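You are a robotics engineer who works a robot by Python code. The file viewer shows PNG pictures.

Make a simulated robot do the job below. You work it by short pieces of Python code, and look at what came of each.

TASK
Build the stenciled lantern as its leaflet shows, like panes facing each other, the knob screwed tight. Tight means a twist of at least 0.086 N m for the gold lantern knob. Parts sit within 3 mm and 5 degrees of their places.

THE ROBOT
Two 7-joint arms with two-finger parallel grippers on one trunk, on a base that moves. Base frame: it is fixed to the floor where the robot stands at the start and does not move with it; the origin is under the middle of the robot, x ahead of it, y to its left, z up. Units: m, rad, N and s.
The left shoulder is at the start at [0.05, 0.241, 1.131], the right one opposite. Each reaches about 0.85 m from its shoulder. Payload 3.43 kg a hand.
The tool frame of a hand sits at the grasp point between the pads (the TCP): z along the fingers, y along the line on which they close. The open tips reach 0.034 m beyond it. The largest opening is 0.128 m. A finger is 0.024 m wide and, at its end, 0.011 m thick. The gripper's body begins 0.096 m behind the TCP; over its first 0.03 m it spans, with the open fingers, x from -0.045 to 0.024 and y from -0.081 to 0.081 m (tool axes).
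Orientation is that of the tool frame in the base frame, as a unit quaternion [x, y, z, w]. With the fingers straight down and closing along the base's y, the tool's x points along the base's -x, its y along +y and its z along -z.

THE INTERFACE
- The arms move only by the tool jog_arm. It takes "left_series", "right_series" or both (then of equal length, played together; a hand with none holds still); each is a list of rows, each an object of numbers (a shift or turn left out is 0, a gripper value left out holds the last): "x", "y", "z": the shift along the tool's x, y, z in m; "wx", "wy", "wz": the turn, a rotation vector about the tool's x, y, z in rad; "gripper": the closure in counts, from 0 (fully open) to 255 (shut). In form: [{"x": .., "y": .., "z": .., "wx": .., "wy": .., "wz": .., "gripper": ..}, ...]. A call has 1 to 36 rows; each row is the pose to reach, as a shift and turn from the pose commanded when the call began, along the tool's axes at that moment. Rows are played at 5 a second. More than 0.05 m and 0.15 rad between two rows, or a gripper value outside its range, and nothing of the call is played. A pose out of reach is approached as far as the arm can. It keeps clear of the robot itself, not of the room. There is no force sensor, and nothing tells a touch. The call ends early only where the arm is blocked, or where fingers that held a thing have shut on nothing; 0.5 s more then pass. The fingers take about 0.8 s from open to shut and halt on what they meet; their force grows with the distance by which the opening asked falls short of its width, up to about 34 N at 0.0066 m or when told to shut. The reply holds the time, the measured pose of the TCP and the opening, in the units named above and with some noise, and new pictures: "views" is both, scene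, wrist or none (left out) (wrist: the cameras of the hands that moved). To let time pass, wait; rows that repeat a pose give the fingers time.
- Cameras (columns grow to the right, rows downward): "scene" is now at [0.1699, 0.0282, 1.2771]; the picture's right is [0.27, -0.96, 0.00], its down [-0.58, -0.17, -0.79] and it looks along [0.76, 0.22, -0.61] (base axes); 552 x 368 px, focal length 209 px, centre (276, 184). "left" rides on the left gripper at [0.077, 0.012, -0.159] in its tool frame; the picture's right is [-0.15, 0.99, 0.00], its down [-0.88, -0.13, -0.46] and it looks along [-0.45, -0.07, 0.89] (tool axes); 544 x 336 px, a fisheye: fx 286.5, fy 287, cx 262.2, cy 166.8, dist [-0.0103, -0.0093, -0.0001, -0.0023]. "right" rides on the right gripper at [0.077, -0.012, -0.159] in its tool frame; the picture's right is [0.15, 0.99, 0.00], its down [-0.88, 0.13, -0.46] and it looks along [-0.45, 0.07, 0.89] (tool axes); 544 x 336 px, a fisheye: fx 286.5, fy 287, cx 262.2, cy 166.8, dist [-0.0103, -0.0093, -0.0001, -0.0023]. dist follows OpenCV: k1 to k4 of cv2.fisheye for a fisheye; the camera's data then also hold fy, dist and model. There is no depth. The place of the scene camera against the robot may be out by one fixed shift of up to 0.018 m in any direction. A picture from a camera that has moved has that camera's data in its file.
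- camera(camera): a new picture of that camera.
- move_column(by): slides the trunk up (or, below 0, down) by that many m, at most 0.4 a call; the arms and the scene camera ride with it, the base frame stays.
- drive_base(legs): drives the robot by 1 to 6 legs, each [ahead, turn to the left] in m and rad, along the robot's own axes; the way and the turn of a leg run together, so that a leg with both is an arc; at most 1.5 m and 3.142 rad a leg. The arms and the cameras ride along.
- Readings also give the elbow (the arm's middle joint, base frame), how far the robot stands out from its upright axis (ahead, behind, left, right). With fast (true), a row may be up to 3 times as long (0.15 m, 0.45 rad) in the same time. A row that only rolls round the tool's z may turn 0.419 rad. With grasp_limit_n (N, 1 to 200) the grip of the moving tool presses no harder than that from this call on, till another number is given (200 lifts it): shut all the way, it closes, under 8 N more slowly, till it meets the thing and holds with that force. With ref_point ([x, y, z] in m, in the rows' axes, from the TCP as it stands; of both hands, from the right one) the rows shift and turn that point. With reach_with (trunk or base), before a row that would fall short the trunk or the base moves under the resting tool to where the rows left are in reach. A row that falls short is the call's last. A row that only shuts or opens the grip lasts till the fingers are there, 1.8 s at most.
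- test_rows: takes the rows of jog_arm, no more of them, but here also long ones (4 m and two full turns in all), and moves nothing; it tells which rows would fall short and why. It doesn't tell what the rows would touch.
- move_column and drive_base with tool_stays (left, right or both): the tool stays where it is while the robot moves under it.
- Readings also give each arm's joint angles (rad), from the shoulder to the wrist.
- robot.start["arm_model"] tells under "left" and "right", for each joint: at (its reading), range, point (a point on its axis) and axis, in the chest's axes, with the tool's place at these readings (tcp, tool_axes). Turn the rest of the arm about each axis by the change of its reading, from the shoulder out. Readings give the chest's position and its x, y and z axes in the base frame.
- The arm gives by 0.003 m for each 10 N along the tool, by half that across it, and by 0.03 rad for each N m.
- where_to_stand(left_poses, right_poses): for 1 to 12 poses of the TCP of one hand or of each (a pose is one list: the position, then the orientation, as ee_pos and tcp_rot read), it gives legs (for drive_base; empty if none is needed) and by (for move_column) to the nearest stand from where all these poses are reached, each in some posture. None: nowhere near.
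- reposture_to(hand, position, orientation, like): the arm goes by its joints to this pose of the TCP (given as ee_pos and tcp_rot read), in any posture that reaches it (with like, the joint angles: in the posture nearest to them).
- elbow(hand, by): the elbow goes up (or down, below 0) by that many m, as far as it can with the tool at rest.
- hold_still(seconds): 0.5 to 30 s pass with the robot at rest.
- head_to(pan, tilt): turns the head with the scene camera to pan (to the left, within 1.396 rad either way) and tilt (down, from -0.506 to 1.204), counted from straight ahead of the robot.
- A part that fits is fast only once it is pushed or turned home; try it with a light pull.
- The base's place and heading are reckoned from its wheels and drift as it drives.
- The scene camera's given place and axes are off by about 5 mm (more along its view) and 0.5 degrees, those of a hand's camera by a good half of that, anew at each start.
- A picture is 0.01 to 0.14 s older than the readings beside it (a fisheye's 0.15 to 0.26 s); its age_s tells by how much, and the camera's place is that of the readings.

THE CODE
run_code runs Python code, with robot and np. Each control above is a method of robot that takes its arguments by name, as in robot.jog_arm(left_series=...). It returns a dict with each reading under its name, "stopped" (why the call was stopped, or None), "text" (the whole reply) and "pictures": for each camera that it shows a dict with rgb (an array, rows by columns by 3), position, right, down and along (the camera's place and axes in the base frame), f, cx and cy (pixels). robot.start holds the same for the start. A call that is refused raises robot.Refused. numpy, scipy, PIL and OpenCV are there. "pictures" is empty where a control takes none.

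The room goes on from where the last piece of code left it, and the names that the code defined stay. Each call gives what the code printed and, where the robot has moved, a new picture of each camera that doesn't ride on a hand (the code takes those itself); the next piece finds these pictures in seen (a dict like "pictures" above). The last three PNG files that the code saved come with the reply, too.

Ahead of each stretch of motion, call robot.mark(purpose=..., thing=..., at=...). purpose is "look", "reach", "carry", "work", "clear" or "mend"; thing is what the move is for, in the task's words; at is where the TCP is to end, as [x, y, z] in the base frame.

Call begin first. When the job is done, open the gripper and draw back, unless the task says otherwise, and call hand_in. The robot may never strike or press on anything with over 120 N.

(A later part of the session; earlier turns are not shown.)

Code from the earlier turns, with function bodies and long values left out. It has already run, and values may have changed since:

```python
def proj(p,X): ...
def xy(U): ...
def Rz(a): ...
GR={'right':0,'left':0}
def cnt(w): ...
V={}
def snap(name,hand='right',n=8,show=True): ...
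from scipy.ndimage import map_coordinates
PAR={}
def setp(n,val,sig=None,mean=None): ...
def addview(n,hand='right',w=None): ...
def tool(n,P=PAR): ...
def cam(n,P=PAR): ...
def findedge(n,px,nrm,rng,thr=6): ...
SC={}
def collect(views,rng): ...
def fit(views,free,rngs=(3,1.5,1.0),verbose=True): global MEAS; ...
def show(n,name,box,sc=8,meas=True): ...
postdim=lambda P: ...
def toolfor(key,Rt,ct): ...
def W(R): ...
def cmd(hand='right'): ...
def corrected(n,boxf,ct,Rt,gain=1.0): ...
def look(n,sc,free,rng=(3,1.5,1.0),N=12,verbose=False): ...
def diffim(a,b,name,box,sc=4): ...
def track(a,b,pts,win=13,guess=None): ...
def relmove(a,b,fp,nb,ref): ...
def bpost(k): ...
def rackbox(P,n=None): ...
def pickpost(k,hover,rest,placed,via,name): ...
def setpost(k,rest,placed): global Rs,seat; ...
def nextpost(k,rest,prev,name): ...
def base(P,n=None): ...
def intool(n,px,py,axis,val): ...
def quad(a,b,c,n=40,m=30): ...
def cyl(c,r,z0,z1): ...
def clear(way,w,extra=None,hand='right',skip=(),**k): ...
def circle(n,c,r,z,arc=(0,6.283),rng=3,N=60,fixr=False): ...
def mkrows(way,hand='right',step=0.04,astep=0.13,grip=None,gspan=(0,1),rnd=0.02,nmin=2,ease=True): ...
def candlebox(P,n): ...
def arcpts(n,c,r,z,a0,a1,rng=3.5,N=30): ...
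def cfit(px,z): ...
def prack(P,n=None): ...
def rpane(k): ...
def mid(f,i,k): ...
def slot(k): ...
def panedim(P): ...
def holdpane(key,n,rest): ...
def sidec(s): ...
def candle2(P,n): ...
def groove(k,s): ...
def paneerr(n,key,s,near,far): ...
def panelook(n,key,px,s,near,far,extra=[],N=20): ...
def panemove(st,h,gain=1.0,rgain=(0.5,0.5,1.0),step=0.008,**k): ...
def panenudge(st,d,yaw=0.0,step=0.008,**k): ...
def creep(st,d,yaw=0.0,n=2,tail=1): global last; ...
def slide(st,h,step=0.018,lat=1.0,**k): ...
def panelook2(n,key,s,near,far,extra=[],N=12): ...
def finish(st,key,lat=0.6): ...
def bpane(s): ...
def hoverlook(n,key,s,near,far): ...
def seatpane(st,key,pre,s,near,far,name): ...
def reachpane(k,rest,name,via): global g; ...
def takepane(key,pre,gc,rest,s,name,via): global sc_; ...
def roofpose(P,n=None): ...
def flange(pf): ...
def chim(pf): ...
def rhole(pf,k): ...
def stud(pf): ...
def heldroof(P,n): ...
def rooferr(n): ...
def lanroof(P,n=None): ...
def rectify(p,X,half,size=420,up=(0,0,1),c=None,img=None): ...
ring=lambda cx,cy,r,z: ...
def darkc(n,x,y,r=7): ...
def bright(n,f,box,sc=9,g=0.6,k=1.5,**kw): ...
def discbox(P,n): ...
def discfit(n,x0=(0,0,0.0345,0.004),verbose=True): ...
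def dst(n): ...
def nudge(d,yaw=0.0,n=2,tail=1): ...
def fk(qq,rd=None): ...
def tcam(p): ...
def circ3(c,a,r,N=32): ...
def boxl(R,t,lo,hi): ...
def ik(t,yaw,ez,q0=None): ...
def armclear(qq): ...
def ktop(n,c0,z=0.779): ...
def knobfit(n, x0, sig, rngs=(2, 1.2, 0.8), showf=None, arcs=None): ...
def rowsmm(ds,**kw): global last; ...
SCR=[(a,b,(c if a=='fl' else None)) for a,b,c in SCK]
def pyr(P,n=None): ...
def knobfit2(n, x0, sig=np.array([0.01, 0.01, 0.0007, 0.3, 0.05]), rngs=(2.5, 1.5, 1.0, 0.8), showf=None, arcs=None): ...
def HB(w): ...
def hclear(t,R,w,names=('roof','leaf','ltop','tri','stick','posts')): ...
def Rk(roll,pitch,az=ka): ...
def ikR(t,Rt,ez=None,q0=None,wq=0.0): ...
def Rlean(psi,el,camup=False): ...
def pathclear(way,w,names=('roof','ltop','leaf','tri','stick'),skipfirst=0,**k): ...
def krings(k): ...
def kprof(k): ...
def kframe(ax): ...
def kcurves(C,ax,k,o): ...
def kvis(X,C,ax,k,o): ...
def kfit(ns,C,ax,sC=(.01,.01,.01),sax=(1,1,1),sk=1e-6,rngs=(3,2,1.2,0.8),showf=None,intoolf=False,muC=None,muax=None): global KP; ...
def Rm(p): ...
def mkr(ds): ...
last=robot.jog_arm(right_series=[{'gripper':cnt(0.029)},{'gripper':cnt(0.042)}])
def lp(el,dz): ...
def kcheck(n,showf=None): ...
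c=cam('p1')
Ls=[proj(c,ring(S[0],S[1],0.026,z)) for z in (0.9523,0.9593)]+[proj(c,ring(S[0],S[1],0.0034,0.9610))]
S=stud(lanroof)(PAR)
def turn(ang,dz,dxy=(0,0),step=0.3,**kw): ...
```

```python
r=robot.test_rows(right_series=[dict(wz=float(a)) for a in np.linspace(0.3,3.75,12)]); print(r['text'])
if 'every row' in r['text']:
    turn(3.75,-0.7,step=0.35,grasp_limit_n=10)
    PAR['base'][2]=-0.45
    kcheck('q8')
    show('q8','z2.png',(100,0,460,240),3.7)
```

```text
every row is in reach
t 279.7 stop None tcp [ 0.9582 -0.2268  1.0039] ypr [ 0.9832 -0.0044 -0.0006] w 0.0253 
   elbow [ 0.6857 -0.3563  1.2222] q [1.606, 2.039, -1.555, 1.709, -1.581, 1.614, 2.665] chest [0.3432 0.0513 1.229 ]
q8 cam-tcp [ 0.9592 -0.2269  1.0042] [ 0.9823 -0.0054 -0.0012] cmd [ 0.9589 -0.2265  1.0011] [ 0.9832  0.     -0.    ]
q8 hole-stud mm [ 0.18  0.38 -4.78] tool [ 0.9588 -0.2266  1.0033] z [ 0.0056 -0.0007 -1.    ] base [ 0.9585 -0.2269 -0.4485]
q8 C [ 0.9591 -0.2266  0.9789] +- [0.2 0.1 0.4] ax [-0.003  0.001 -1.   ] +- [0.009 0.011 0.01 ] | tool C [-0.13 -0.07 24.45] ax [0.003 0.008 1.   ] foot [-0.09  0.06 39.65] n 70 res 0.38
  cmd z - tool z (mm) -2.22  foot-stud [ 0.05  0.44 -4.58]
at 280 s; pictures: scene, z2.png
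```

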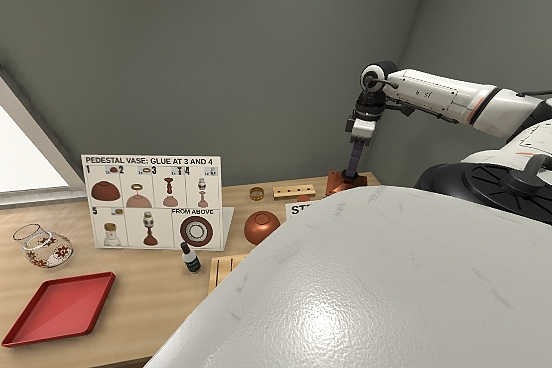

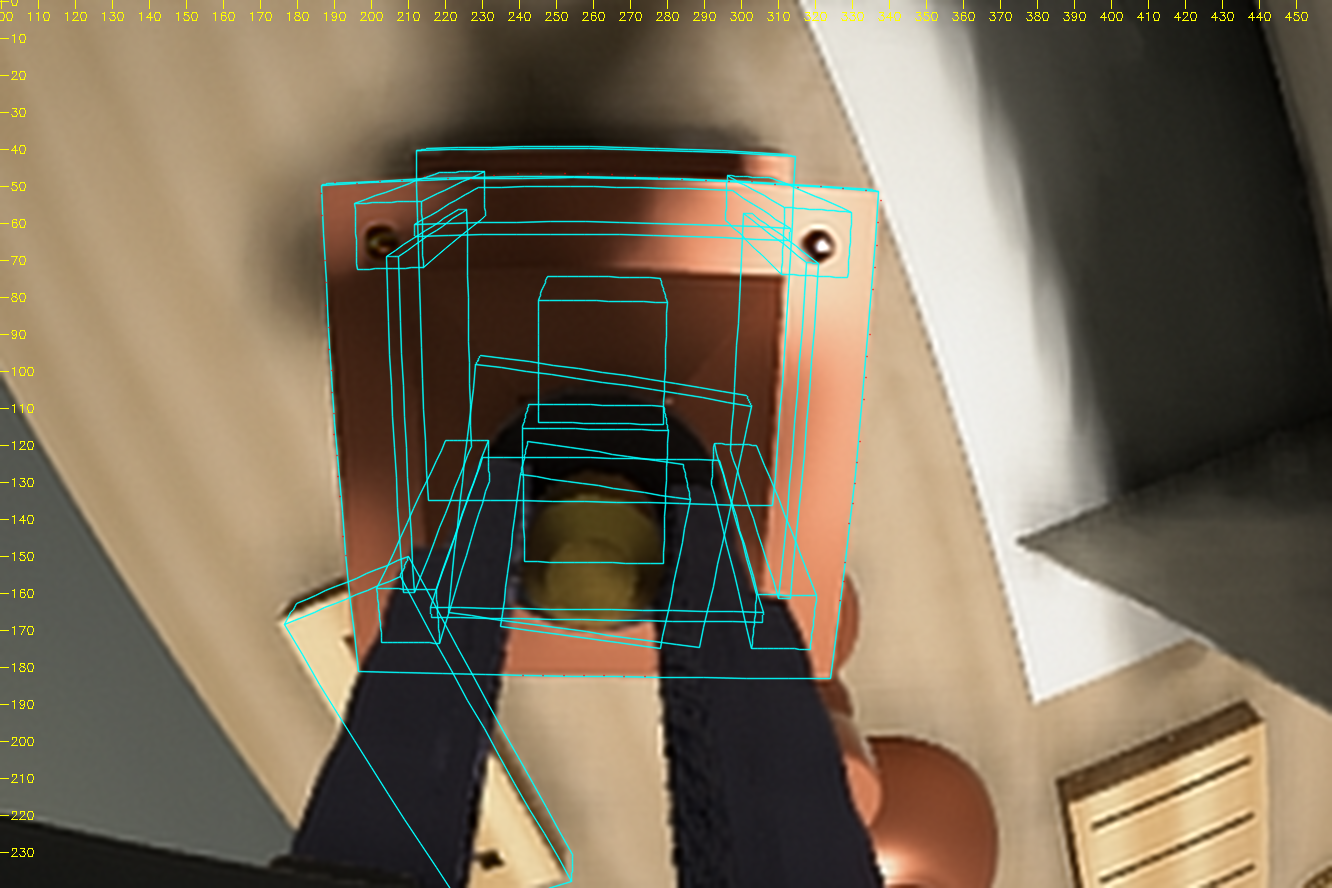

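```python
def unwind(ang,dz):
    go_=cnt(0.036); n=int(np.ceil(ang/0.41+1)); w=np.ones(n); w[0]=w[-1]=0.5; w=np.r_[w,0.06,0.004]; fs=np.cumsum(w)/w.sum()
    rowsmm([(0,0,dz,0,255),(0,0,dz,0,go_)]+[(0,0,dz,-ang*f,go_) for f in fs])
unwind(5.35,2.0)
PAR['base'][2]=-0.44
def kfree(n,showf=None):
    look(n,SCR,['base']); dst(n); S=stud(lanroof)(PAR); R,t=tool(n)
    C,ax=kfit(n,np.r_[S[:2]+[0.0003,0.0002],t[2]-0.0245],[0,0,-1],sC=(.0003,.0003,.003),sax=(.03,.03,.03),showf=showf)
    print('  foot z',round(C[2]-0.0152,4))
kfree('q9','z1.png')
```

```text
t 284.1 stop None tcp [ 0.9593 -0.2261  1.0023] ypr [0.051  0.0012 0.0062] w 0.0361 
   elbow [ 0.69   -0.3535  1.2295] q [1.585, 2.033, -1.552, 1.7, -1.569, 1.602, -2.69] chest [0.3431 0.0518 1.2296]
q9 cam-tcp [ 0.9611 -0.2256  1.0027] [0.0502 0.0019 0.0047] cmd [ 0.9589 -0.2265  1.0031] [ 0.05  0.   -0.  ]
q9 hole-stud mm [ 0.97  1.16 -5.26] tool [ 0.9602 -0.2257  1.0028] z [-0.0015  0.0046 -1.    ] base [ 0.9588 -0.2266 -0.428 ]
q9 C [ 0.9595 -0.2266  0.9789] +- [0.2 0.1 0.5] ax [ 0.01 -0.   -1.  ] +- [0.009 0.008 0.009] | tool C [ 0.73 -0.96 23.97] ax [-0.011 -0.005  1.   ] foot [ 0.55 -1.05 39.17] n 94 res 0.4
  foot z 0.9637
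at 284 s; pictures: scene, z1.png
```

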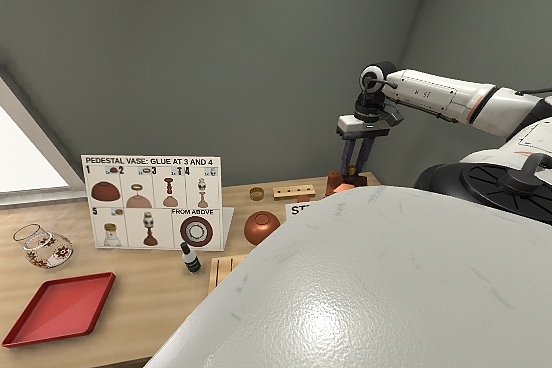

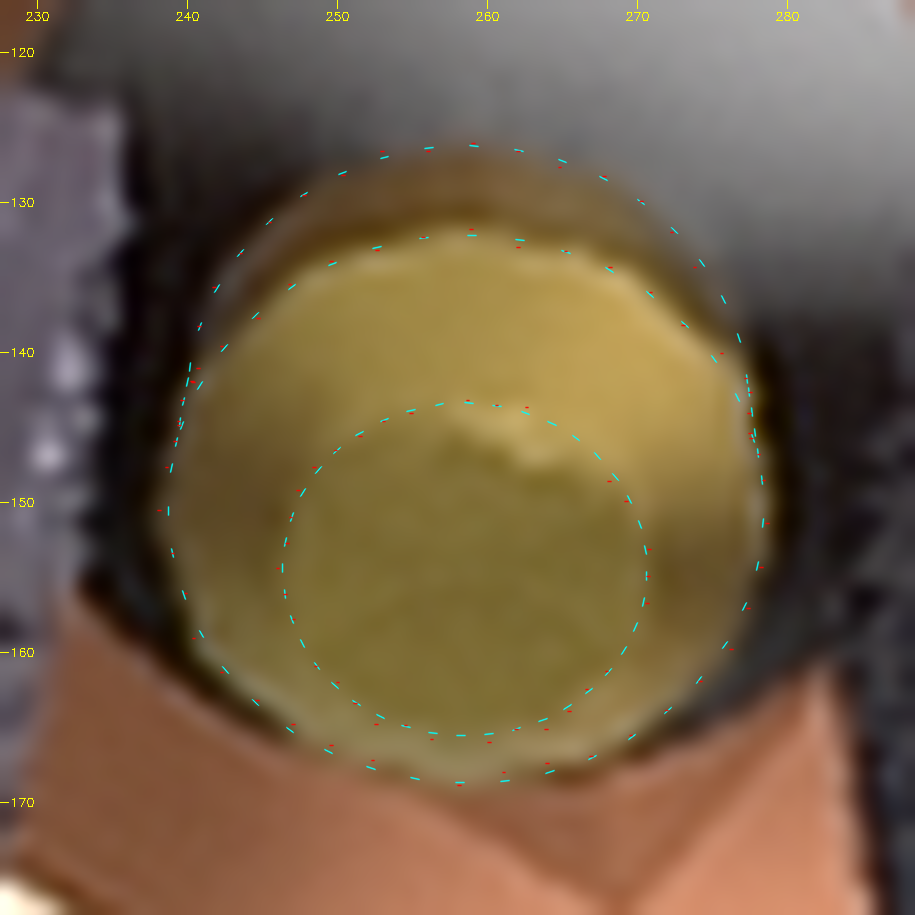

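```python
def stroke(dxy,press,ang,dz,limit=10,step=0.38):
    n=max(2,int(np.ceil(abs(ang)/step+1))); w=np.ones(n); w[0]=w[-1]=0.5; w=np.r_[w,0.06,0.004]; fs=np.cumsum(w)/w.sum(); g0=GR['right']
    ds=[(*dxy,0,0,g0),(*dxy,0,0,255),(*dxy,-press,0.02,255)]+[(*dxy,-press+dz*f,ang*f,255) for f in fs]
    rowsmm(ds,grasp_limit_n=limit)
stroke((-0.5,-0.6),1.2,5.35,-0.8)
PAR['base'][2]=-0.45; Ct=np.array([0,0,0.024])
kcheck('qa')
show('qa','z2.png',(100,0,460,240),3.7)
```

```text
t 289.3 stop None tcp [ 0.9602 -0.2276  1.0022] ypr [ 0.9816  0.0012 -0.0025] w 0.0261 
   elbow [ 0.6868 -0.3529  1.225 ] q [1.623, 2.033, -1.571, 1.703, -1.59, 1.621, 2.663] chest [0.3438 0.0507 1.2302]
qa cam-tcp [ 0.9594 -0.2263  1.001 ] [ 0.9844 -0.0007 -0.0034] cmd [ 0.9584 -0.2271  1.0011] [ 0.9832  0.     -0.    ]
qa hole-stud mm [ 0.27  0.13 -7.11] tool [ 0.9597 -0.2267  1.001 ] z [ 0.0008 -0.0031 -1.    ] base [ 0.9591 -0.2268 -0.4436]
qa C [ 0.9601 -0.2265  0.9772] +- [0.2 0.1 0.4] ax [-0.006 -0.002 -1.   ] +- [0.009 0.011 0.01 ] | tool C [-0.49 -0.13 23.84] ax [0.003 0.006 1.   ] foot [-0.45 -0.04 39.04] n 71 res 0.41
  cmd z - tool z (mm) 0.11  foot-stud [ 0.42  0.44 -6.31]
at 289 s; pictures: scene, z2.png
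```

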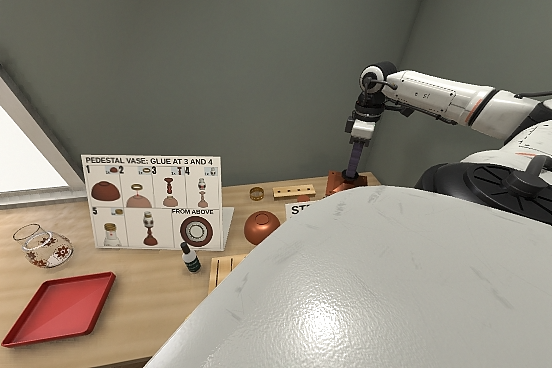

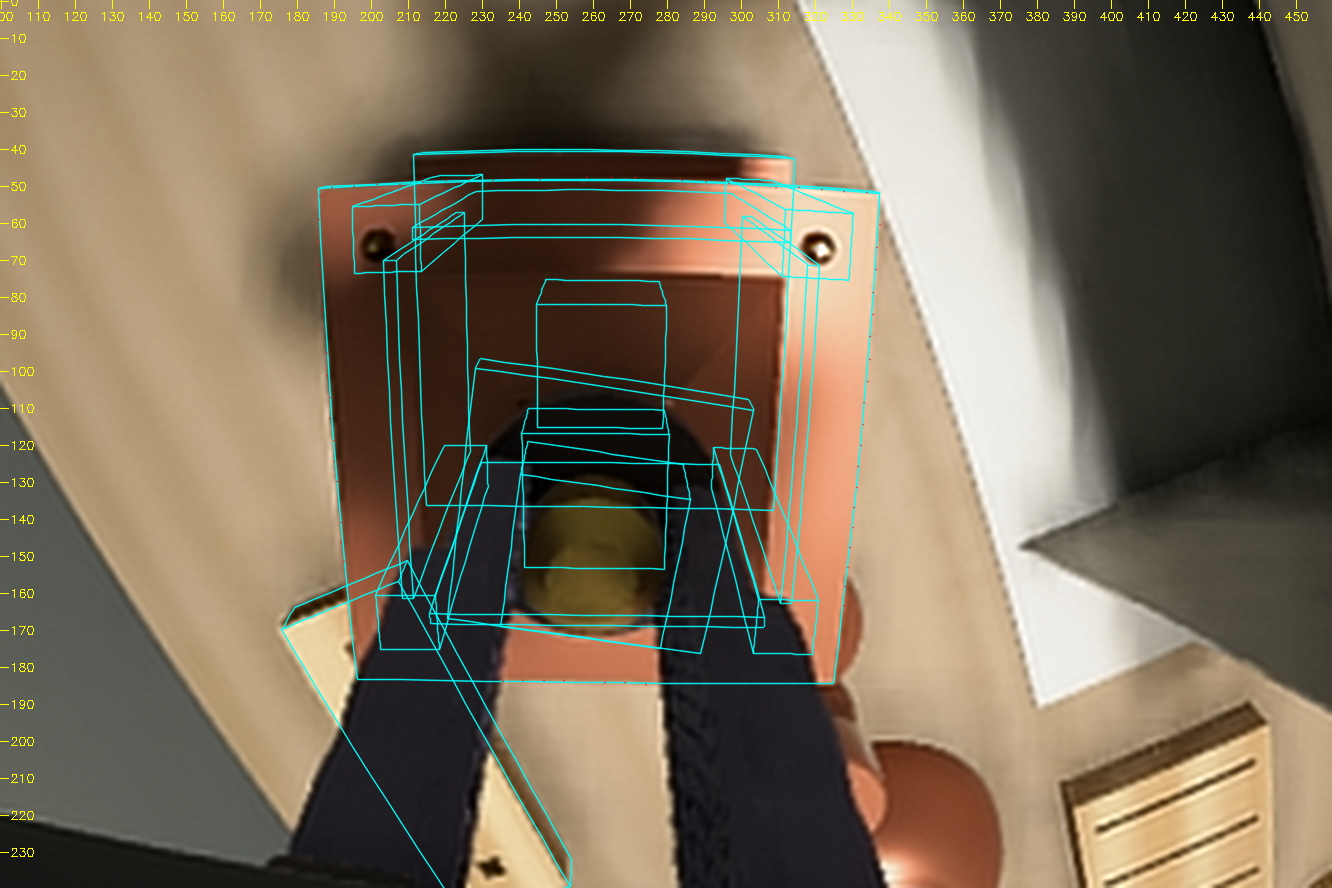

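```python
unwind(5.35,0.3)
PAR['base'][2]=-0.435
kfree('qb')
R,t=tool('qb'); S=stud(lanroof)(PAR); e=(S+[0.0003,0.0002,0]-(t+0.03*R[:,2]))[:2]*1000; print(e)
if np.abs(e).max()<2:
    stroke(tuple(0.6*e),1.6,3.8,-1.2)
    PAR['base'][2]=-0.45
    kcheck('qc')
    show('qc','z2.png',(100,0,460,240),3.7)
```

```text
t 293.7 stop None tcp [ 0.9606 -0.2281  1.0021] ypr [ 0.0511 -0.0025  0.0037] w 0.0359 
   elbow [ 0.6868 -0.3514  1.2267] q [1.576, 2.039, -1.545, 1.703, -1.569, 1.597, -2.691] chest [0.3441 0.051  1.227 ]
qb cam-tcp [ 0.9583 -0.2281  1.0015] [ 0.0511 -0.0035  0.0025] cmd [ 0.9584 -0.2271  1.0014] [ 0.05  0.   -0.  ]
qb hole-stud mm [ 0.87 -0.37 -7.23] tool [ 0.9596 -0.2277  1.0009] z [ 0.0038  0.0024 -1.    ] base [ 0.9585 -0.2272 -0.4295]
qb C [ 0.9591 -0.2271  0.978 ] +- [0.2 0.1 0.5] ax [-0.     0.002 -1.   ] +- [0.009 0.009 0.009] | tool C [ 0.6   0.59 22.85] ax [ 0.004 -0.     1.   ] foot [ 0.66  0.59 38.05] n 95 res 0.41
  foot z 0.9628
[-0.4206  0.512 ]
t 298.1 stop None tcp [ 0.9586 -0.2272  1.0003] ypr [ 2.5275  0.0027 -0.0009] w 0.0261 
   elbow [ 0.6854 -0.353   1.2201] q [1.627, 2.039, -1.58, 1.705, -1.59, 1.614, 1.115] chest [0.3437 0.0523 1.2297]
qc cam-tcp [ 0.9588 -0.2293  1.001 ] [ 2.5297 -0.0022 -0.0011] cmd [ 0.9581 -0.2268  0.9986] [ 2.5332  0.     -0.    ]
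qc hole-stud mm [-0.94  0.62 -8.23] tool [ 0.9586 -0.2276  0.9999] z [ 0.0021 -0.0006 -1.    ] base [ 0.9591 -0.228  -0.4509]
qc C [ 0.959  -0.2279  0.976 ] +- [0.2 0.1 0.4] ax [ 0.006 -0.011 -1.   ] +- [0.009 0.01  0.01 ] | tool C [ 0.44 -0.03 23.83] ax [0.009 0.006 1.   ] foot [ 0.58  0.06 39.02] n 74 res 0.44
  cmd z - tool z (mm) -1.27  foot-stud [-0.46  0.11 -7.41]
at 298 s; pictures: scene, z2.png
```

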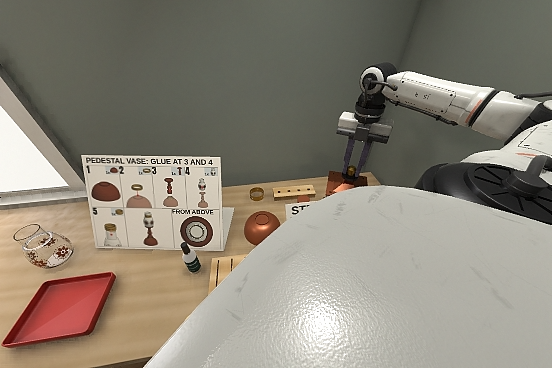

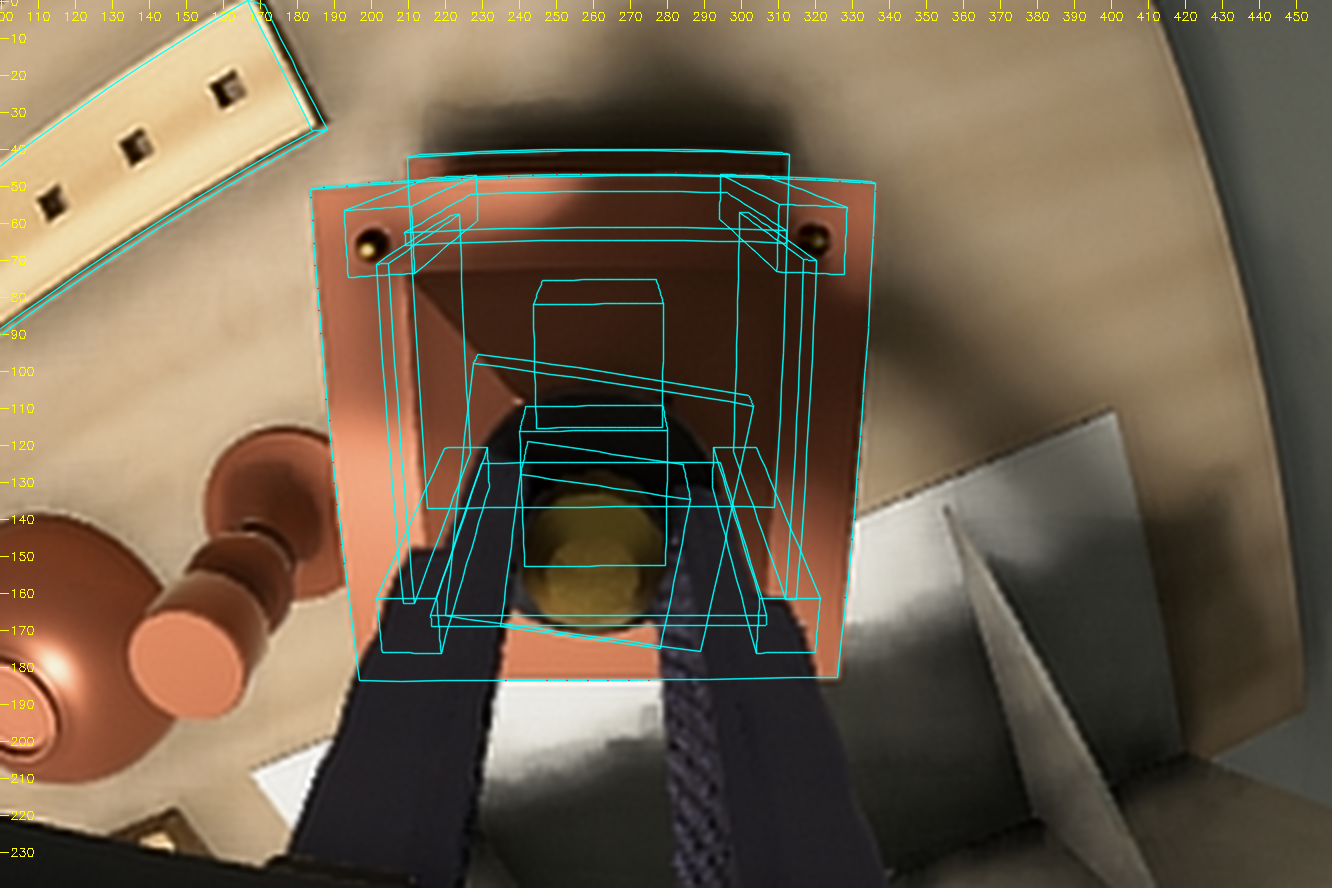

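```python
def phase(n,Cz=0.0238):
    import io,contextlib
    with contextlib.redirect_stdout(io.StringIO()): C,ax=kfit(n,[0,0,Cz],[0,0,1],sC=(.01,.01,.0005),sax=(.02,.02,.02),intoolf=True)
    R,t=tool(n); Cc=R.T@(C-t); c=cam(n); TH=[];DR=[];G=[]
    for gi,(a,r,arc) in enumerate([(0.0061,0.01315,(-1.0,1.0)),(-0.0061,0.01315,(-1.1,1.1)),(-0.0061,0.01315,(2.0,4.3)),(-0.0121,0.0078,(0,6.25))]):
        th=np.arange(*arc,0.04); f=lambda th:proj(c,t+(Cc+np.c_[r*np.cos(th),r*np.sin(th),a+0*th])@R.T); px=f(th); tg=f(th+.01)-px; tg/=np.linalg.norm(tg,axis=1)[:,None]
        m,k=findedge(n,px,np.c_[-tg[:,1],tg[:,0]],1.0,thr=6)
        if k.sum()<12: continue
        Y=np.array([intool(n,*p_,2,Cc[2]+a) for p_ in m[k]])-Cc; th=np.arctan2(Y[:,1],Y[:,0]); dr=np.hypot(Y[:,0],Y[:,1])/r-1
        A=np.c_[np.ones_like(th),np.cos(th),np.sin(th)]; dr-=A@np.linalg.lstsq(A,dr,rcond=None)[0]; TH+=list(th); DR+=list(dr*r/0.013)
    TH=np.array(TH);DR=np.array(DR); z=(DR*np.exp(12j*TH)).mean()*2
    return n,round(np.degrees(np.angle(z))/12%30,1),round(abs(z)*13,2),len(TH),V[n]['w']
turn(0.75,-0.8,step=0.2)
kcheck('qd')
print([phase(n) for n in ('pe','q1','q5','q7','q8','q9','qa','qb','qc','qd')])
show('qd','z2.png',(100,0,460,240),3.7)
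```

```text
t 299.6 stop None tcp [ 0.9579 -0.2266  1.0016] ypr [ 1.7806 -0.0073  0.0038] w 0.0262 
   elbow [ 0.6849 -0.3577  1.227 ] q [1.611, 2.042, -1.573, 1.71, -1.585, 1.6, 1.868] chest [0.3436 0.0524 1.2295]
qd cam-tcp [ 0.9585 -0.2264  1.0009] [ 1.782  -0.0075  0.0017] cmd [ 0.9581 -0.2268  0.9978] [ 1.7832  0.     -0.    ]
qd hole-stud mm [-0.18  1.08 -8.34] tool [ 0.9584 -0.2262  0.9998] z [ 0.0076  0.0017 -1.    ] base [ 0.9584 -0.227  -0.454 ]
qd C [ 0.9588 -0.2266  0.9763] +- [0.2 0.1 0.4] ax [ 0.004  0.004 -1.   ] +- [0.008 0.01  0.01 ] | tool C [ 0.42 -0.15 23.46] ax [-0.004  0.003  1.   ] foot [ 0.37 -0.1  38.66] n 87 res 0.39
  cmd z - tool z (mm) -1.96  foot-stud [-0.07  0.61 -7.15]
[('pe', np.float64(16.6), np.float64(0.12), 257, 0.0252), ('q1', np.float64(16.6), np.float64(0.13), 299, 0.0252), ('q5', np.float64(15.8), np.float64(0.11), 292, 0.0252), ('q7', np.float64(16.6), np.float64(0.14), 296, 0.0252), ('q8', np.float64(16.3), np.float64(0.12), 293, 0.0253), ('q9', np.float64(21.6), np.float64(0.13), 284, 0.0361), ('qa', np.float64(21.9), np.float64(0.14), 288, 0.0261), ('qb', np.float64(26.9), np.float64(0.14), 291, 0.0359), ('qc', np.float64(28.8), np.float64(0.14), 277, 0.0261), ('qd', np.float64(28.1), np.float64(0.11), 314, 0.0262)]
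at 300 s; pictures: scene, z2.png
```

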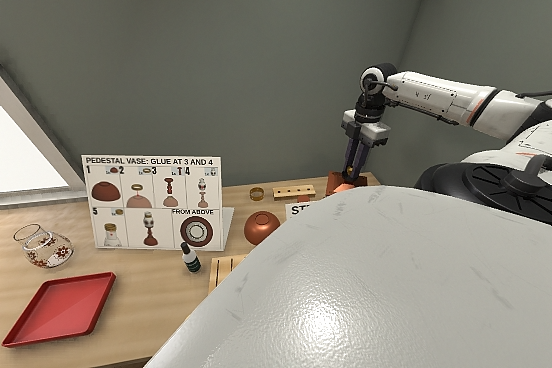

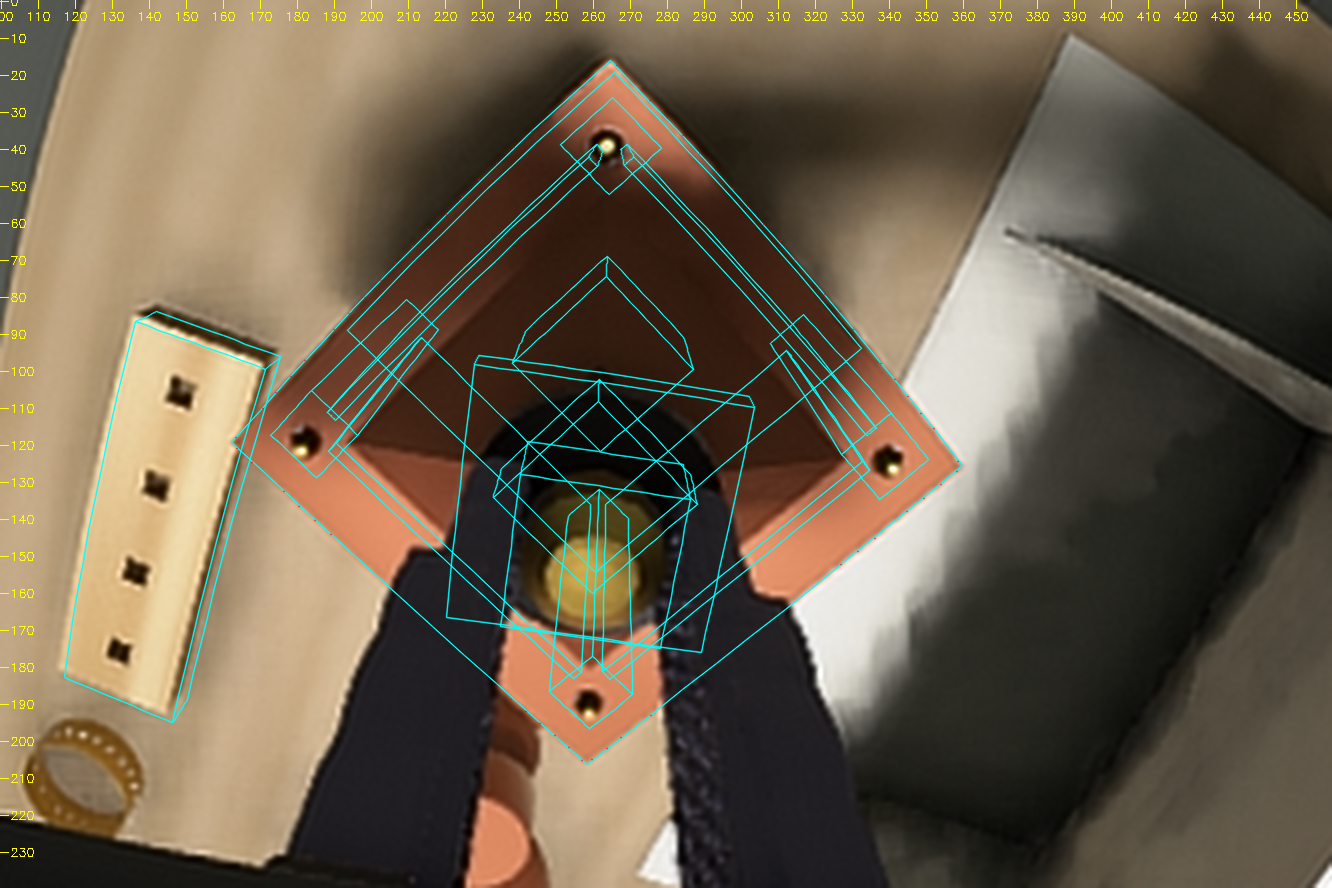

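```python
turn(0.80,-0.2,step=0.2)
kcheck('qe')
print([phase(n) for n in ('qd','qe')])
show('qe','z2.png',(100,0,460,240),3.7)
```

```text
t 301.4 stop None tcp [ 0.9579 -0.227   0.9994] ypr [0.986  0.0007 0.0019] w 0.0261 
   elbow [ 0.6889 -0.3562  1.2235] q [1.623, 2.035, -1.581, 1.7, -1.587, 1.609, 2.658] chest [0.3438 0.0522 1.2302]
qe cam-tcp [ 0.959  -0.2257  0.9986] [0.9852 0.0018 0.0036] cmd [ 0.9581 -0.2268  0.9976] [ 0.9832  0.     -0.    ]
qe hole-stud mm [ 0.75  1.12 -8.91] tool [ 0.9588 -0.2261  0.9992] z [-0.0014  0.0041 -1.    ] base [ 0.9577 -0.2269 -0.4454]
qe C [ 0.9587 -0.2263  0.9756] +- [0.2 0.1 0.4] ax [ 0.002 -0.003 -1.   ] +- [0.009 0.011 0.01 ] | tool C [ 0.36 -0.05 23.57] ax [ 0.004 -0.007  1.   ] foot [ 0.42 -0.16 38.77] n 77 res 0.41
  cmd z - tool z (mm) -1.59  foot-stud [ 0.53  0.63 -7.84]
[('qd', np.float64(28.1), np.float64(0.11), 314, 0.0262), ('qe', np.float64(24.5), np.float64(0.08), 289, 0.0261)]
at 301 s; pictures: scene, z2.png
```

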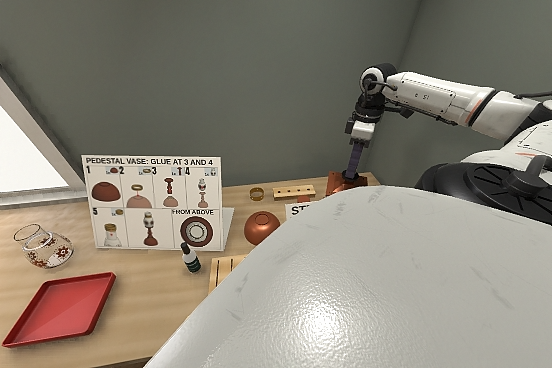

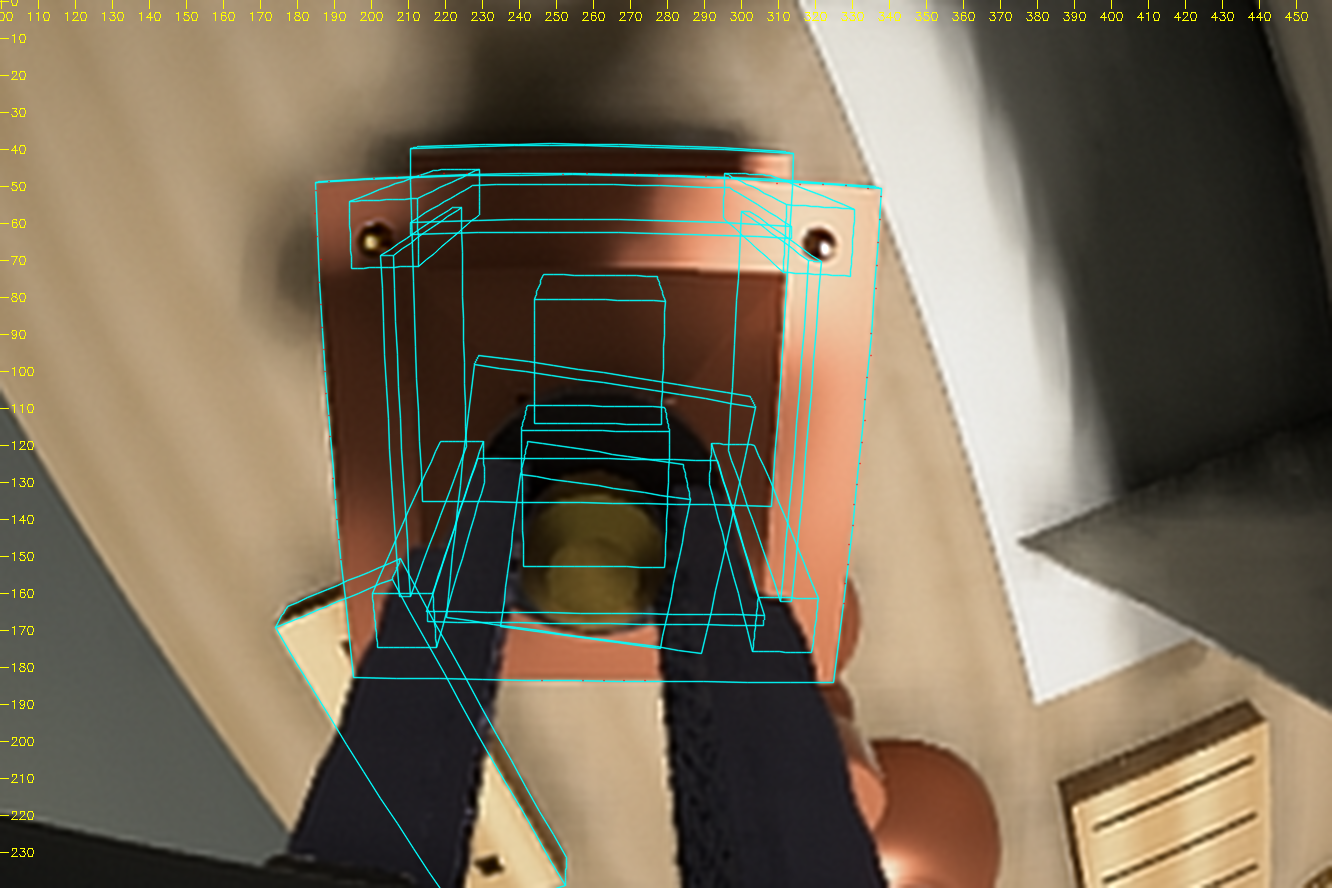

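```python
unwind(3.48,1.9)
PAR['base'][2]=-0.435
kfree('qf'); print(phase('qf'))
R,t=tool('qf'); S=stud(lanroof)(PAR); e=(S+[0.0003,0.0002,0]-(t+0.03*R[:,2]))[:2]*1000; print(e)
if np.abs(e).max()<2.2:
    stroke(tuple(0.6*e),2.0,0.36,-0.1,step=0.12)
    PAR['base'][2]=-0.45
    kcheck('qg'); print(phase('qg'))
    show('qg','z2.png',(100,0,460,240),3.7)
```

```text
t 304.7 stop None tcp [ 0.9588 -0.2279  0.9992] ypr [-1.8183 -0.0027 -0.0008] w 0.0361 
   elbow [ 0.6863 -0.3546  1.2234] q [1.618, 2.042, -1.576, 1.709, -1.588, 1.609, -0.819] chest [0.3436 0.0522 1.2299]
qf cam-tcp [ 0.958  -0.2282  0.9992] [-1.8196 -0.0022  0.0017] cmd [ 0.9581 -0.2268  0.9995] [-1.82  0.   -0.  ]
qf hole-stud mm [ 0.88  0.45 -9.84] tool [ 0.9589 -0.2275  0.9983] z [ 0.0023  0.0019 -1.    ] base [ 0.9575 -0.2278 -0.4343]
qf C [ 0.9584 -0.2279  0.9773] +- [0.1 0.2 0.4] ax [-0.004 -0.005 -1.   ] +- [0.008 0.008 0.009] | tool C [-0.53 -0.42 20.91] ax [-0.008 -0.004  1.   ] foot [-0.65 -0.49 36.11] n 98 res 0.39
  foot z 0.9621
('qf', np.float64(16.8), np.float64(0.12), 298, 0.0361)
[-0.667  -0.3197]
t 307.4 stop None tcp [ 0.9585 -0.2275  0.9993] ypr [-2.1784 -0.0032 -0.0032] w 0.0253 
   elbow [ 0.6852 -0.3545  1.2247] q [1.59, 2.04, -1.564, 1.709, -1.578, 1.595, -0.456] chest [0.3434 0.0523 1.2299]
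qg cam-tcp [ 0.9589 -0.2257  0.9991] [-2.1819 -0.0041  0.0005] cmd [ 0.9577 -0.227   0.9974] [-2.18  0.   -0.  ]
qg hole-stud mm [ 0.32  0.16 -9.03] tool [ 0.9589 -0.2265  0.9991] z [ 0.004 -0.    -1.   ] base [ 0.9581 -0.2265 -0.4486]
qg C [ 0.9584 -0.2272  0.9757] +- [0.2 0.1 0.4] ax [-0.009 -0.005 -1.   ] +- [0.008 0.012 0.01 ] | tool C [-0.9  -0.08 23.35] ax [-0.012 -0.008  1.   ] foot [-1.09 -0.2  38.55] n 80 res 0.37
  cmd z - tool z (mm) -1.67  foot-stud [-0.34 -0.57 -7.73]
('qg', np.float64(17.2), np.float64(0.12), 310, 0.0253)
at 307 s; pictures: scene, z2.png
```

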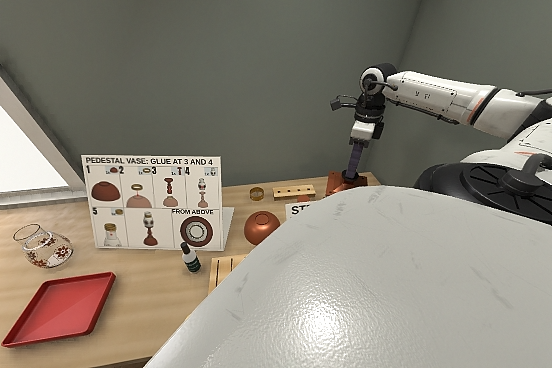

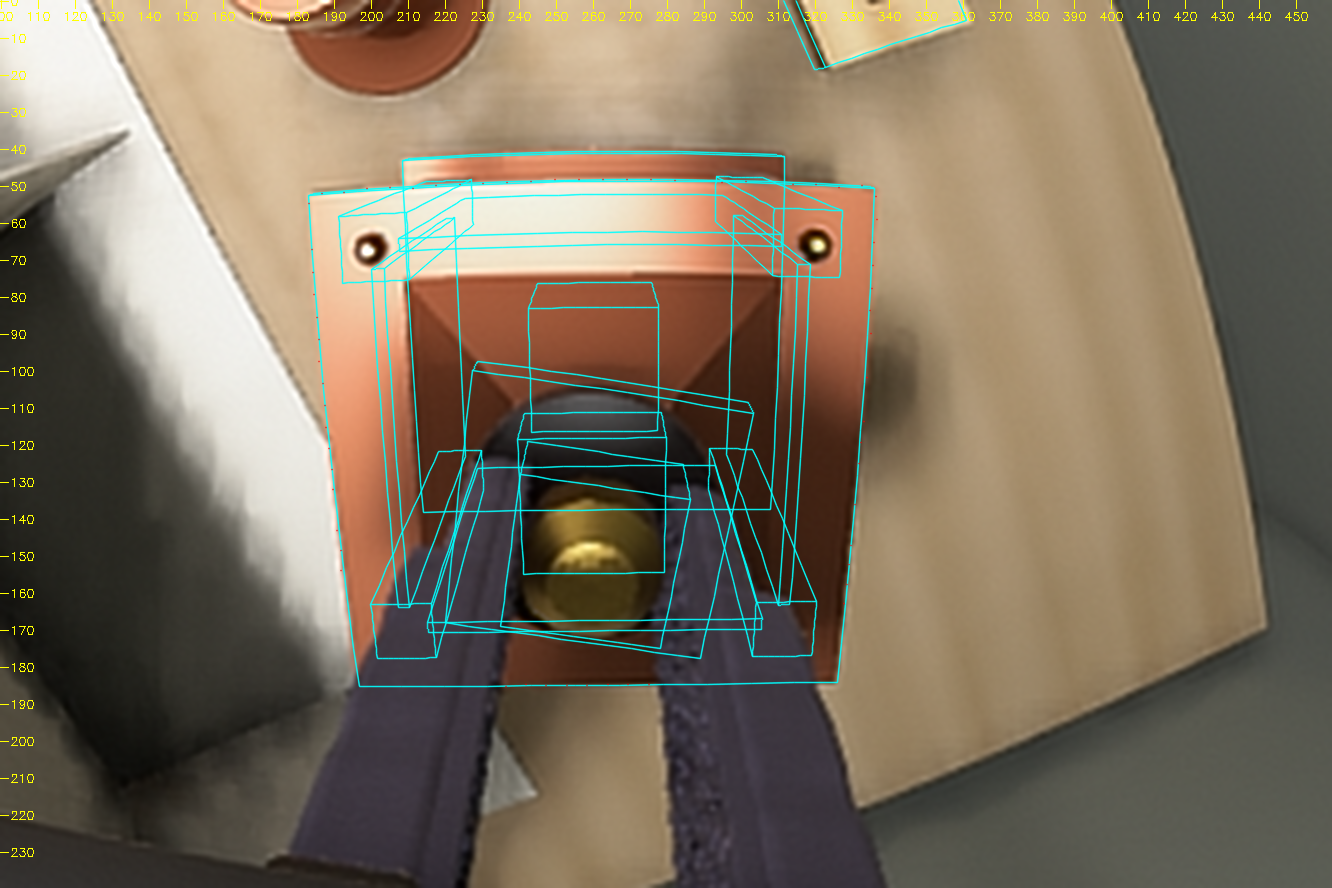

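```python
ph0=17.0
for i in range(7):
    if last['right_joint angles'][6]>2.3: break
    turn(0.4,-0.12,step=0.2)
    n='s%d'%i; kcheck(n); ph=phase(n); print(ph)
    if abs((ph[1]-ph0+15)%30-15)>3.5 or PAR['base'][2]<-0.468 or ph[4]>0.0258: break
show(n,'z2.png',(100,0,460,240),3.7)
```

```text
t 308.6 stop None tcp [ 0.9582 -0.2279  0.9992] ypr [-2.58   -0.0062 -0.0013] w 0.0253 
   elbow [ 0.6855 -0.3586  1.2273] q [1.613, 2.042, -1.58, 1.71, -1.588, 1.599, -0.058] chest [0.3423 0.052  1.231 ]
s0 cam-tcp [ 0.9595 -0.2278  0.9984] [-2.5778 -0.0068  0.0003] cmd [ 0.9577 -0.227   0.9973] [-2.58  0.   -0.  ]
s0 hole-stud mm [ 0.18  0.07 -9.52] tool [ 0.959  -0.2274  0.9986] z [ 0.0068  0.0003 -1.    ] base [ 0.9585 -0.2274 -0.4464]
s0 C [ 0.9583 -0.2279  0.975 ] +- [0.2 0.1 0.4] ax [-0.002  0.    -1.   ] +- [0.008 0.011 0.01 ] | tool C [-0.95 -0.08 23.54] ax [-0.008 -0.005  1.   ] foot [-1.07 -0.16 38.74] n 76 res 0.35
  cmd z - tool z (mm) -1.3  foot-stud [-0.67 -0.38 -8.43]
('s0', np.float64(16.8), np.float64(0.12), 307, 0.0253)
t 309.6 stop None tcp [ 0.9585 -0.2274  0.999 ] ypr [-2.9843  0.     -0.    ] w 0.0253 
   elbow [ 0.6869 -0.3541  1.2261] q [1.595, 2.039, -1.566, 1.705, -1.578, 1.599, 0.346] chest [0.3431 0.0523 1.2286]
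s1 cam-tcp [ 0.9585 -0.2264  0.9982] [-2.9824 -0.0025 -0.0013] cmd [ 0.9577 -0.227   0.9972] [-2.98  0.   -0.  ]
s1 hole-stud mm [  0.02   0.06 -10.2 ] tool [ 0.9587 -0.2268  0.9979] z [ 0.0031 -0.001  -1.    ] base [ 0.9582 -0.2267 -0.4606]
s1 C [ 0.9579 -0.2269  0.9746] +- [0.2 0.1 0.4] ax [-0.005  0.    -1.   ] +- [0.009 0.011 0.01 ] | tool C [-0.91 -0.04 23.28] ax [-0.008 -0.002  1.   ] foot [-1.03 -0.07 38.48] n 76 res 0.39
  cmd z - tool z (mm) -0.74  foot-stud [-0.9  -0.1  -8.84]
('s1', np.float64(17.0), np.float64(0.1), 286, 0.0253)
t 310.7 stop None tcp [ 0.9584 -0.2274  0.9989] ypr [ 2.9026 -0.0038 -0.0011] w 0.0253 
   elbow [ 0.6837 -0.3554  1.2286] q [1.593, 2.04, -1.564, 1.707, -1.578, 1.597, 0.744] chest [0.3429 0.0524 1.2283]
s2 cam-tcp [ 0.9597 -0.2271  0.9992] [ 2.9039 -0.0043 -0.0005] cmd [ 0.9577 -0.227   0.997 ] [ 2.9032  0.     -0.    ]
s2 hole-stud mm [ 0.29  0.06 -9.91] tool [ 0.9592 -0.227   0.9982] z [ 0.0046 -0.0003 -1.    ] base [ 0.9585 -0.2269 -0.4557]
s2 C [ 0.9584 -0.2267  0.9748] +- [0.2 0.1 0.4] ax [ 0.005  0.005 -1.   ] +- [0.01  0.013 0.01 ] | tool C [-0.9  -0.11 23.39] ax [-0.001 -0.005  1.   ] foot [-0.91 -0.19 38.59] n 72 res 0.4
  cmd z - tool z (mm) -1.15  foot-stud [-0.46  0.34 -8.66]
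('s2', np.float64(15.8), np.float64(0.12), 284, 0.0253)
t 311.8 stop None tcp [ 0.9579 -0.228   0.9981] ypr [ 2.5031 -0.0054  0.0017] w 0.0253 
   elbow [ 0.686  -0.3549  1.2275] q [1.62, 2.04, -1.585, 1.709, -1.59, 1.6, 1.143] chest [0.3423 0.052  1.2313]
s3 cam-tcp [ 0.9583 -0.2274  0.9994] [ 2.5043 -0.0062 -0.0012] cmd [ 0.9577 -0.227   0.9969] [ 2.5032  0.     -0.    ]
s3 hole-stud mm [ 0.01  0.09 -9.83] tool [ 0.9584 -0.2273  0.9983] z [ 0.0063 -0.001  -1.    ] base [ 0.9581 -0.2272 -0.4564]
s3 C [ 0.9577 -0.2265  0.9748] +- [0.2 0.1 0.4] ax [ 0.001  0.009 -1.   ] +- [0.009 0.012 0.01 ] | tool C [-1.16 -0.18 23.46] ax [-0.01  -0.005  1.   ] foot [-1.32 -0.26 38.66] n 77 res 0.43
  cmd z - tool z (mm) -1.35  foot-stud [-0.86  0.95 -8.65]
('s3', np.float64(17.8), np.float64(0.1), 304, 0.0253)
t 312.9 stop None tcp [ 0.958  -0.2281  0.998 ] ypr [ 2.1012 -0.0013  0.0016] w 0.0253 
   elbow [ 0.686  -0.3549  1.2275] q [1.604, 2.04, -1.569, 1.709, -1.581, 1.602, 1.546] chest [0.3429 0.0517 1.229 ]
s4 cam-tcp [ 0.9589 -0.228   0.9985] [ 2.1003 -0.0027 -0.0008] cmd [ 0.9577 -0.227   0.9968] [ 2.1032  0.     -0.    ]
s4 hole-stud mm [  0.15   0.06 -10.11] tool [ 0.9587 -0.2276  0.998 ] z [ 0.0029 -0.0004 -1.    ] base [ 0.9582 -0.2274 -0.4643]
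s4 C [ 0.9582 -0.2268  0.9747] +- [0.2 0.1 0.4] ax [-0.011 -0.002 -1.   ] +- [0.009 0.011 0.01 ] | tool C [-1.01  0.06 23.33] ax [-0.005  0.013  1.   ] foot [-1.09  0.25 38.53] n 80 res 0.4
  cmd z - tool z (mm) -1.19  foot-stud [-0.64  0.74 -8.8 ]
('s4', np.float64(16.2), np.float64(0.1), 317, 0.0253)
t 314.0 stop None tcp [ 0.9584 -0.2279  0.998 ] ypr [ 1.7006 -0.0028 -0.0003] w 0.0253 
   elbow [ 0.6864 -0.3572  1.227 ] q [1.602, 2.037, -1.567, 1.703, -1.581, 1.602, 1.946] chest [0.3425 0.0519 1.2288]
s5 cam-tcp [ 0.9591 -0.2275  0.9985] [ 1.7006 -0.0008 -0.0008] cmd [ 0.9577 -0.227   0.9967] [ 1.7032  0.     -0.    ]
s5 hole-stud mm [  0.2    0.11 -10.23] tool [ 0.9589 -0.2273  0.9979] z [ 0.0012 -0.0006 -1.    ] base [ 0.9584 -0.2272 -0.4564]
s5 C [ 0.9587 -0.2263  0.9746] +- [0.2 0.1 0.4] ax [-0.008  0.007 -1.   ] +- [0.009 0.01  0.01 ] | tool C [-1.08  0.08 23.24] ax [-0.009  0.008  1.   ] foot [-1.21  0.21 38.44] n 77 res 0.42
  cmd z - tool z (mm) -1.19  foot-stud [-0.24  1.17 -8.83]
('s5', np.float64(14.5), np.float64(0.09), 309, 0.0253)
t 315.5 stop None tcp [ 0.9586 -0.2272  0.9982] ypr [ 1.2993 -0.0036 -0.0026] w 0.0253 
   elbow [ 0.6905 -0.3531  1.2254] q [1.627, 2.037, -1.59, 1.707, -1.597, 1.604, 2.347] chest [0.3431 0.0517 1.2324]
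s6 cam-tcp [ 0.9585 -0.2274  0.9993] [ 1.2999 -0.0033 -0.0059] cmd [ 0.9577 -0.227   0.9966] [ 1.3032  0.     -0.    ]
s6 hole-stud mm [  0.2    0.14 -10.48] tool [ 0.9587 -0.227   0.9976] z [ 0.0037 -0.0058 -1.    ] base [ 0.9583 -0.2271 -0.4709]
s6 C [ 0.959  -0.2261  0.9742] +- [0.2 0.1 0.4] ax [-0.007 -0.004 -1.   ] +- [0.009 0.012 0.01 ] | tool C [-1.04  0.04 23.39] ax [0.002 0.011 1.   ] foot [-1.02  0.2  38.59] n 77 res 0.42
  cmd z - tool z (mm) -1.06  foot-stud [ 0.16  1.1  -9.23]
('s6', np.float64(13.3), np.float64(0.14), 298, 0.0253)
at 315 s; pictures: scene, z2.png
```

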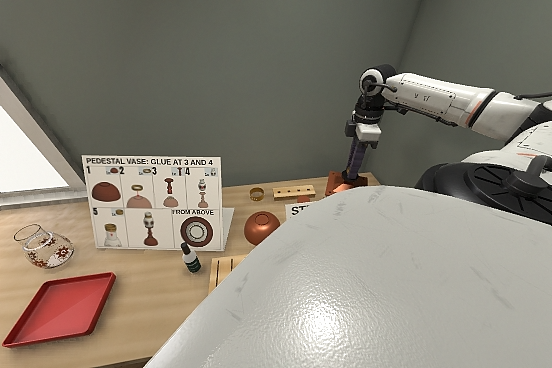

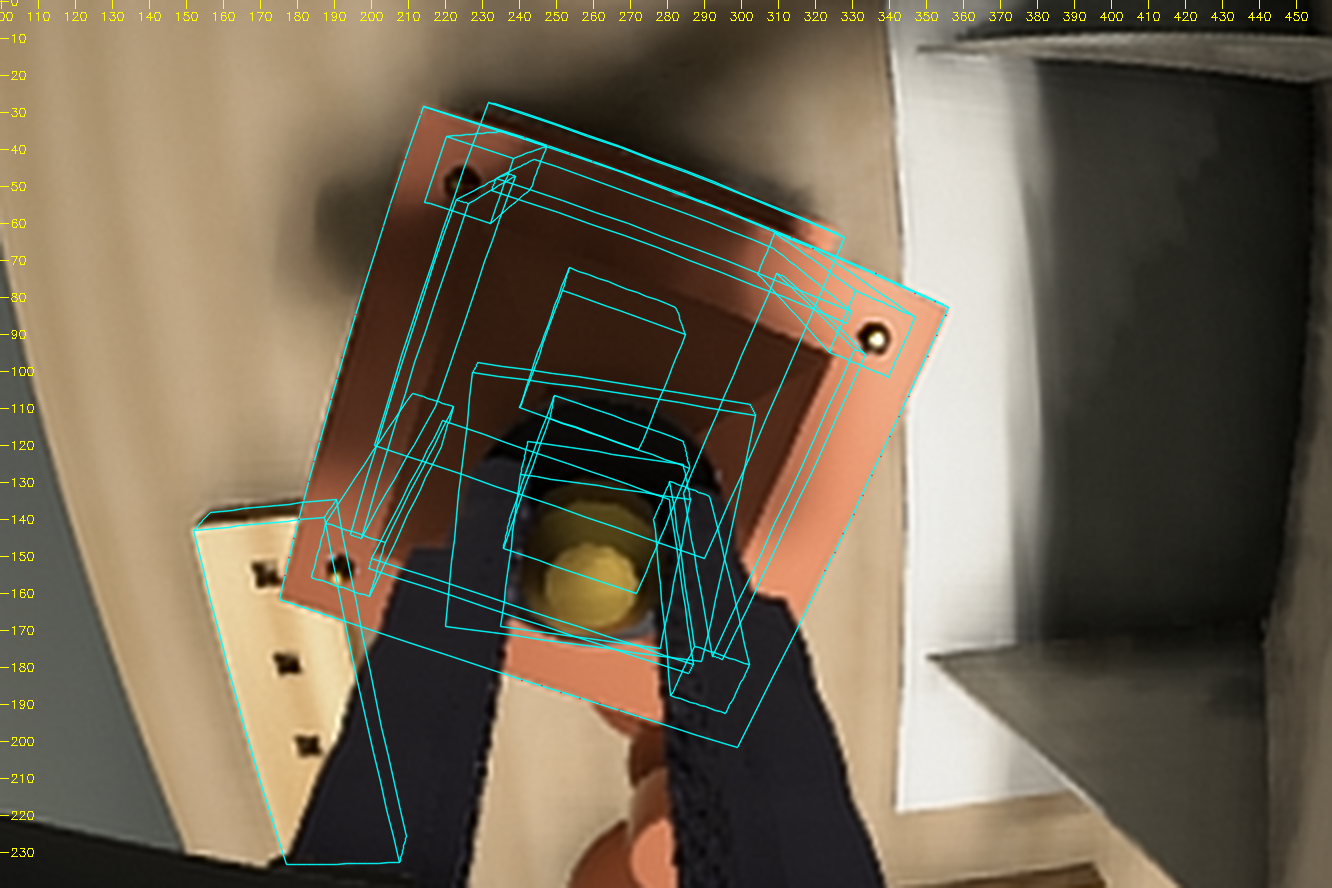

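```python
print(robot.test_rows(right_series=[dict(wz=float(a)) for a in (0.2,0.3,0.4,0.5,0.6)])['text'])
rowsmm([(0,0,-0.5,0.03),(0,0,-0.8,0.10),(0,0,-0.8,0.18),(0,0,-0.8,0.24),(0,0,-0.8,0.25),(0,0,-0.8,0.25)])
def kcheck2(n):
    snap(n,n=12,show=False); addview(n); SC[n]=SCR
    b0=PAR['base'].copy(); best=None
    for dy in np.arange(0.04,-0.4,-0.02):
        PAR['base']=b0+[0,0,dy]; M=collect([n],1.0); sc=sum(len(m[3]) for m in M)
        c=cam(n); g=V[n]['flt']; 
        # score: colour contrast across the flange's outline
        R,cc=lanroof(PAR); s_=np.linspace(-.06,.06,25); sc=0
        for k in range(4):
            Q=Rz(k*np.pi/2); a=proj(c,cc+np.c_[s_,0*s_+.0625,0*s_+.0056]@(R@Q).T); b=proj(c,cc+np.c_[s_,0*s_+.066,0*s_+.0056]@(R@Q).T)
            sc+=sum(np.abs(map_coordinates(g[...,j],a.T[::-1],order=1)-map_coordinates(g[...,j],b.T[::-1],order=1)).sum() for j in range(3))
        if best is None or sc>best[0]: best=(sc,dy)
    setp('base',b0+[0,0,best[1]],[.001,.001,.05]); fit([n],['v_'+n,'base'],verbose=False); dst(n); print(phase(n,0.0234),'press',round((cmd()[0][2]-tool(n)[1][2])*1000,2))
kcheck2('s7')
show('s7','z2.png',(100,0,460,240),3.7)
```

```text
every row is in reach
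t 316.9 stop None tcp [ 0.9596 -0.2275  0.9975] ypr [ 1.0529 -0.0026 -0.0012] w 0.0262 
   elbow [ 0.6877 -0.3532  1.2237] q [1.618, 2.037, -1.581, 1.705, -1.587, 1.604, 2.594] chest [0.3422 0.0511 1.2292]
s7 cam-tcp [ 0.9588 -0.2259  0.9977] [ 1.0536 -0.0019  0.0003] cmd [ 0.9577 -0.227   0.9958] [ 1.0532  0.     -0.    ]
s7 hole-stud mm [  0.46   0.49 -11.23] tool [ 0.9592 -0.2267  0.9969] z [ 0.002   0.0004 -1.    ] base [ 0.9584 -0.227  -0.4798]
('s7', np.float64(2.6), np.float64(0.08), 266, 0.0262) press -1.11
at 317 s; pictures: scene, z2.png
```

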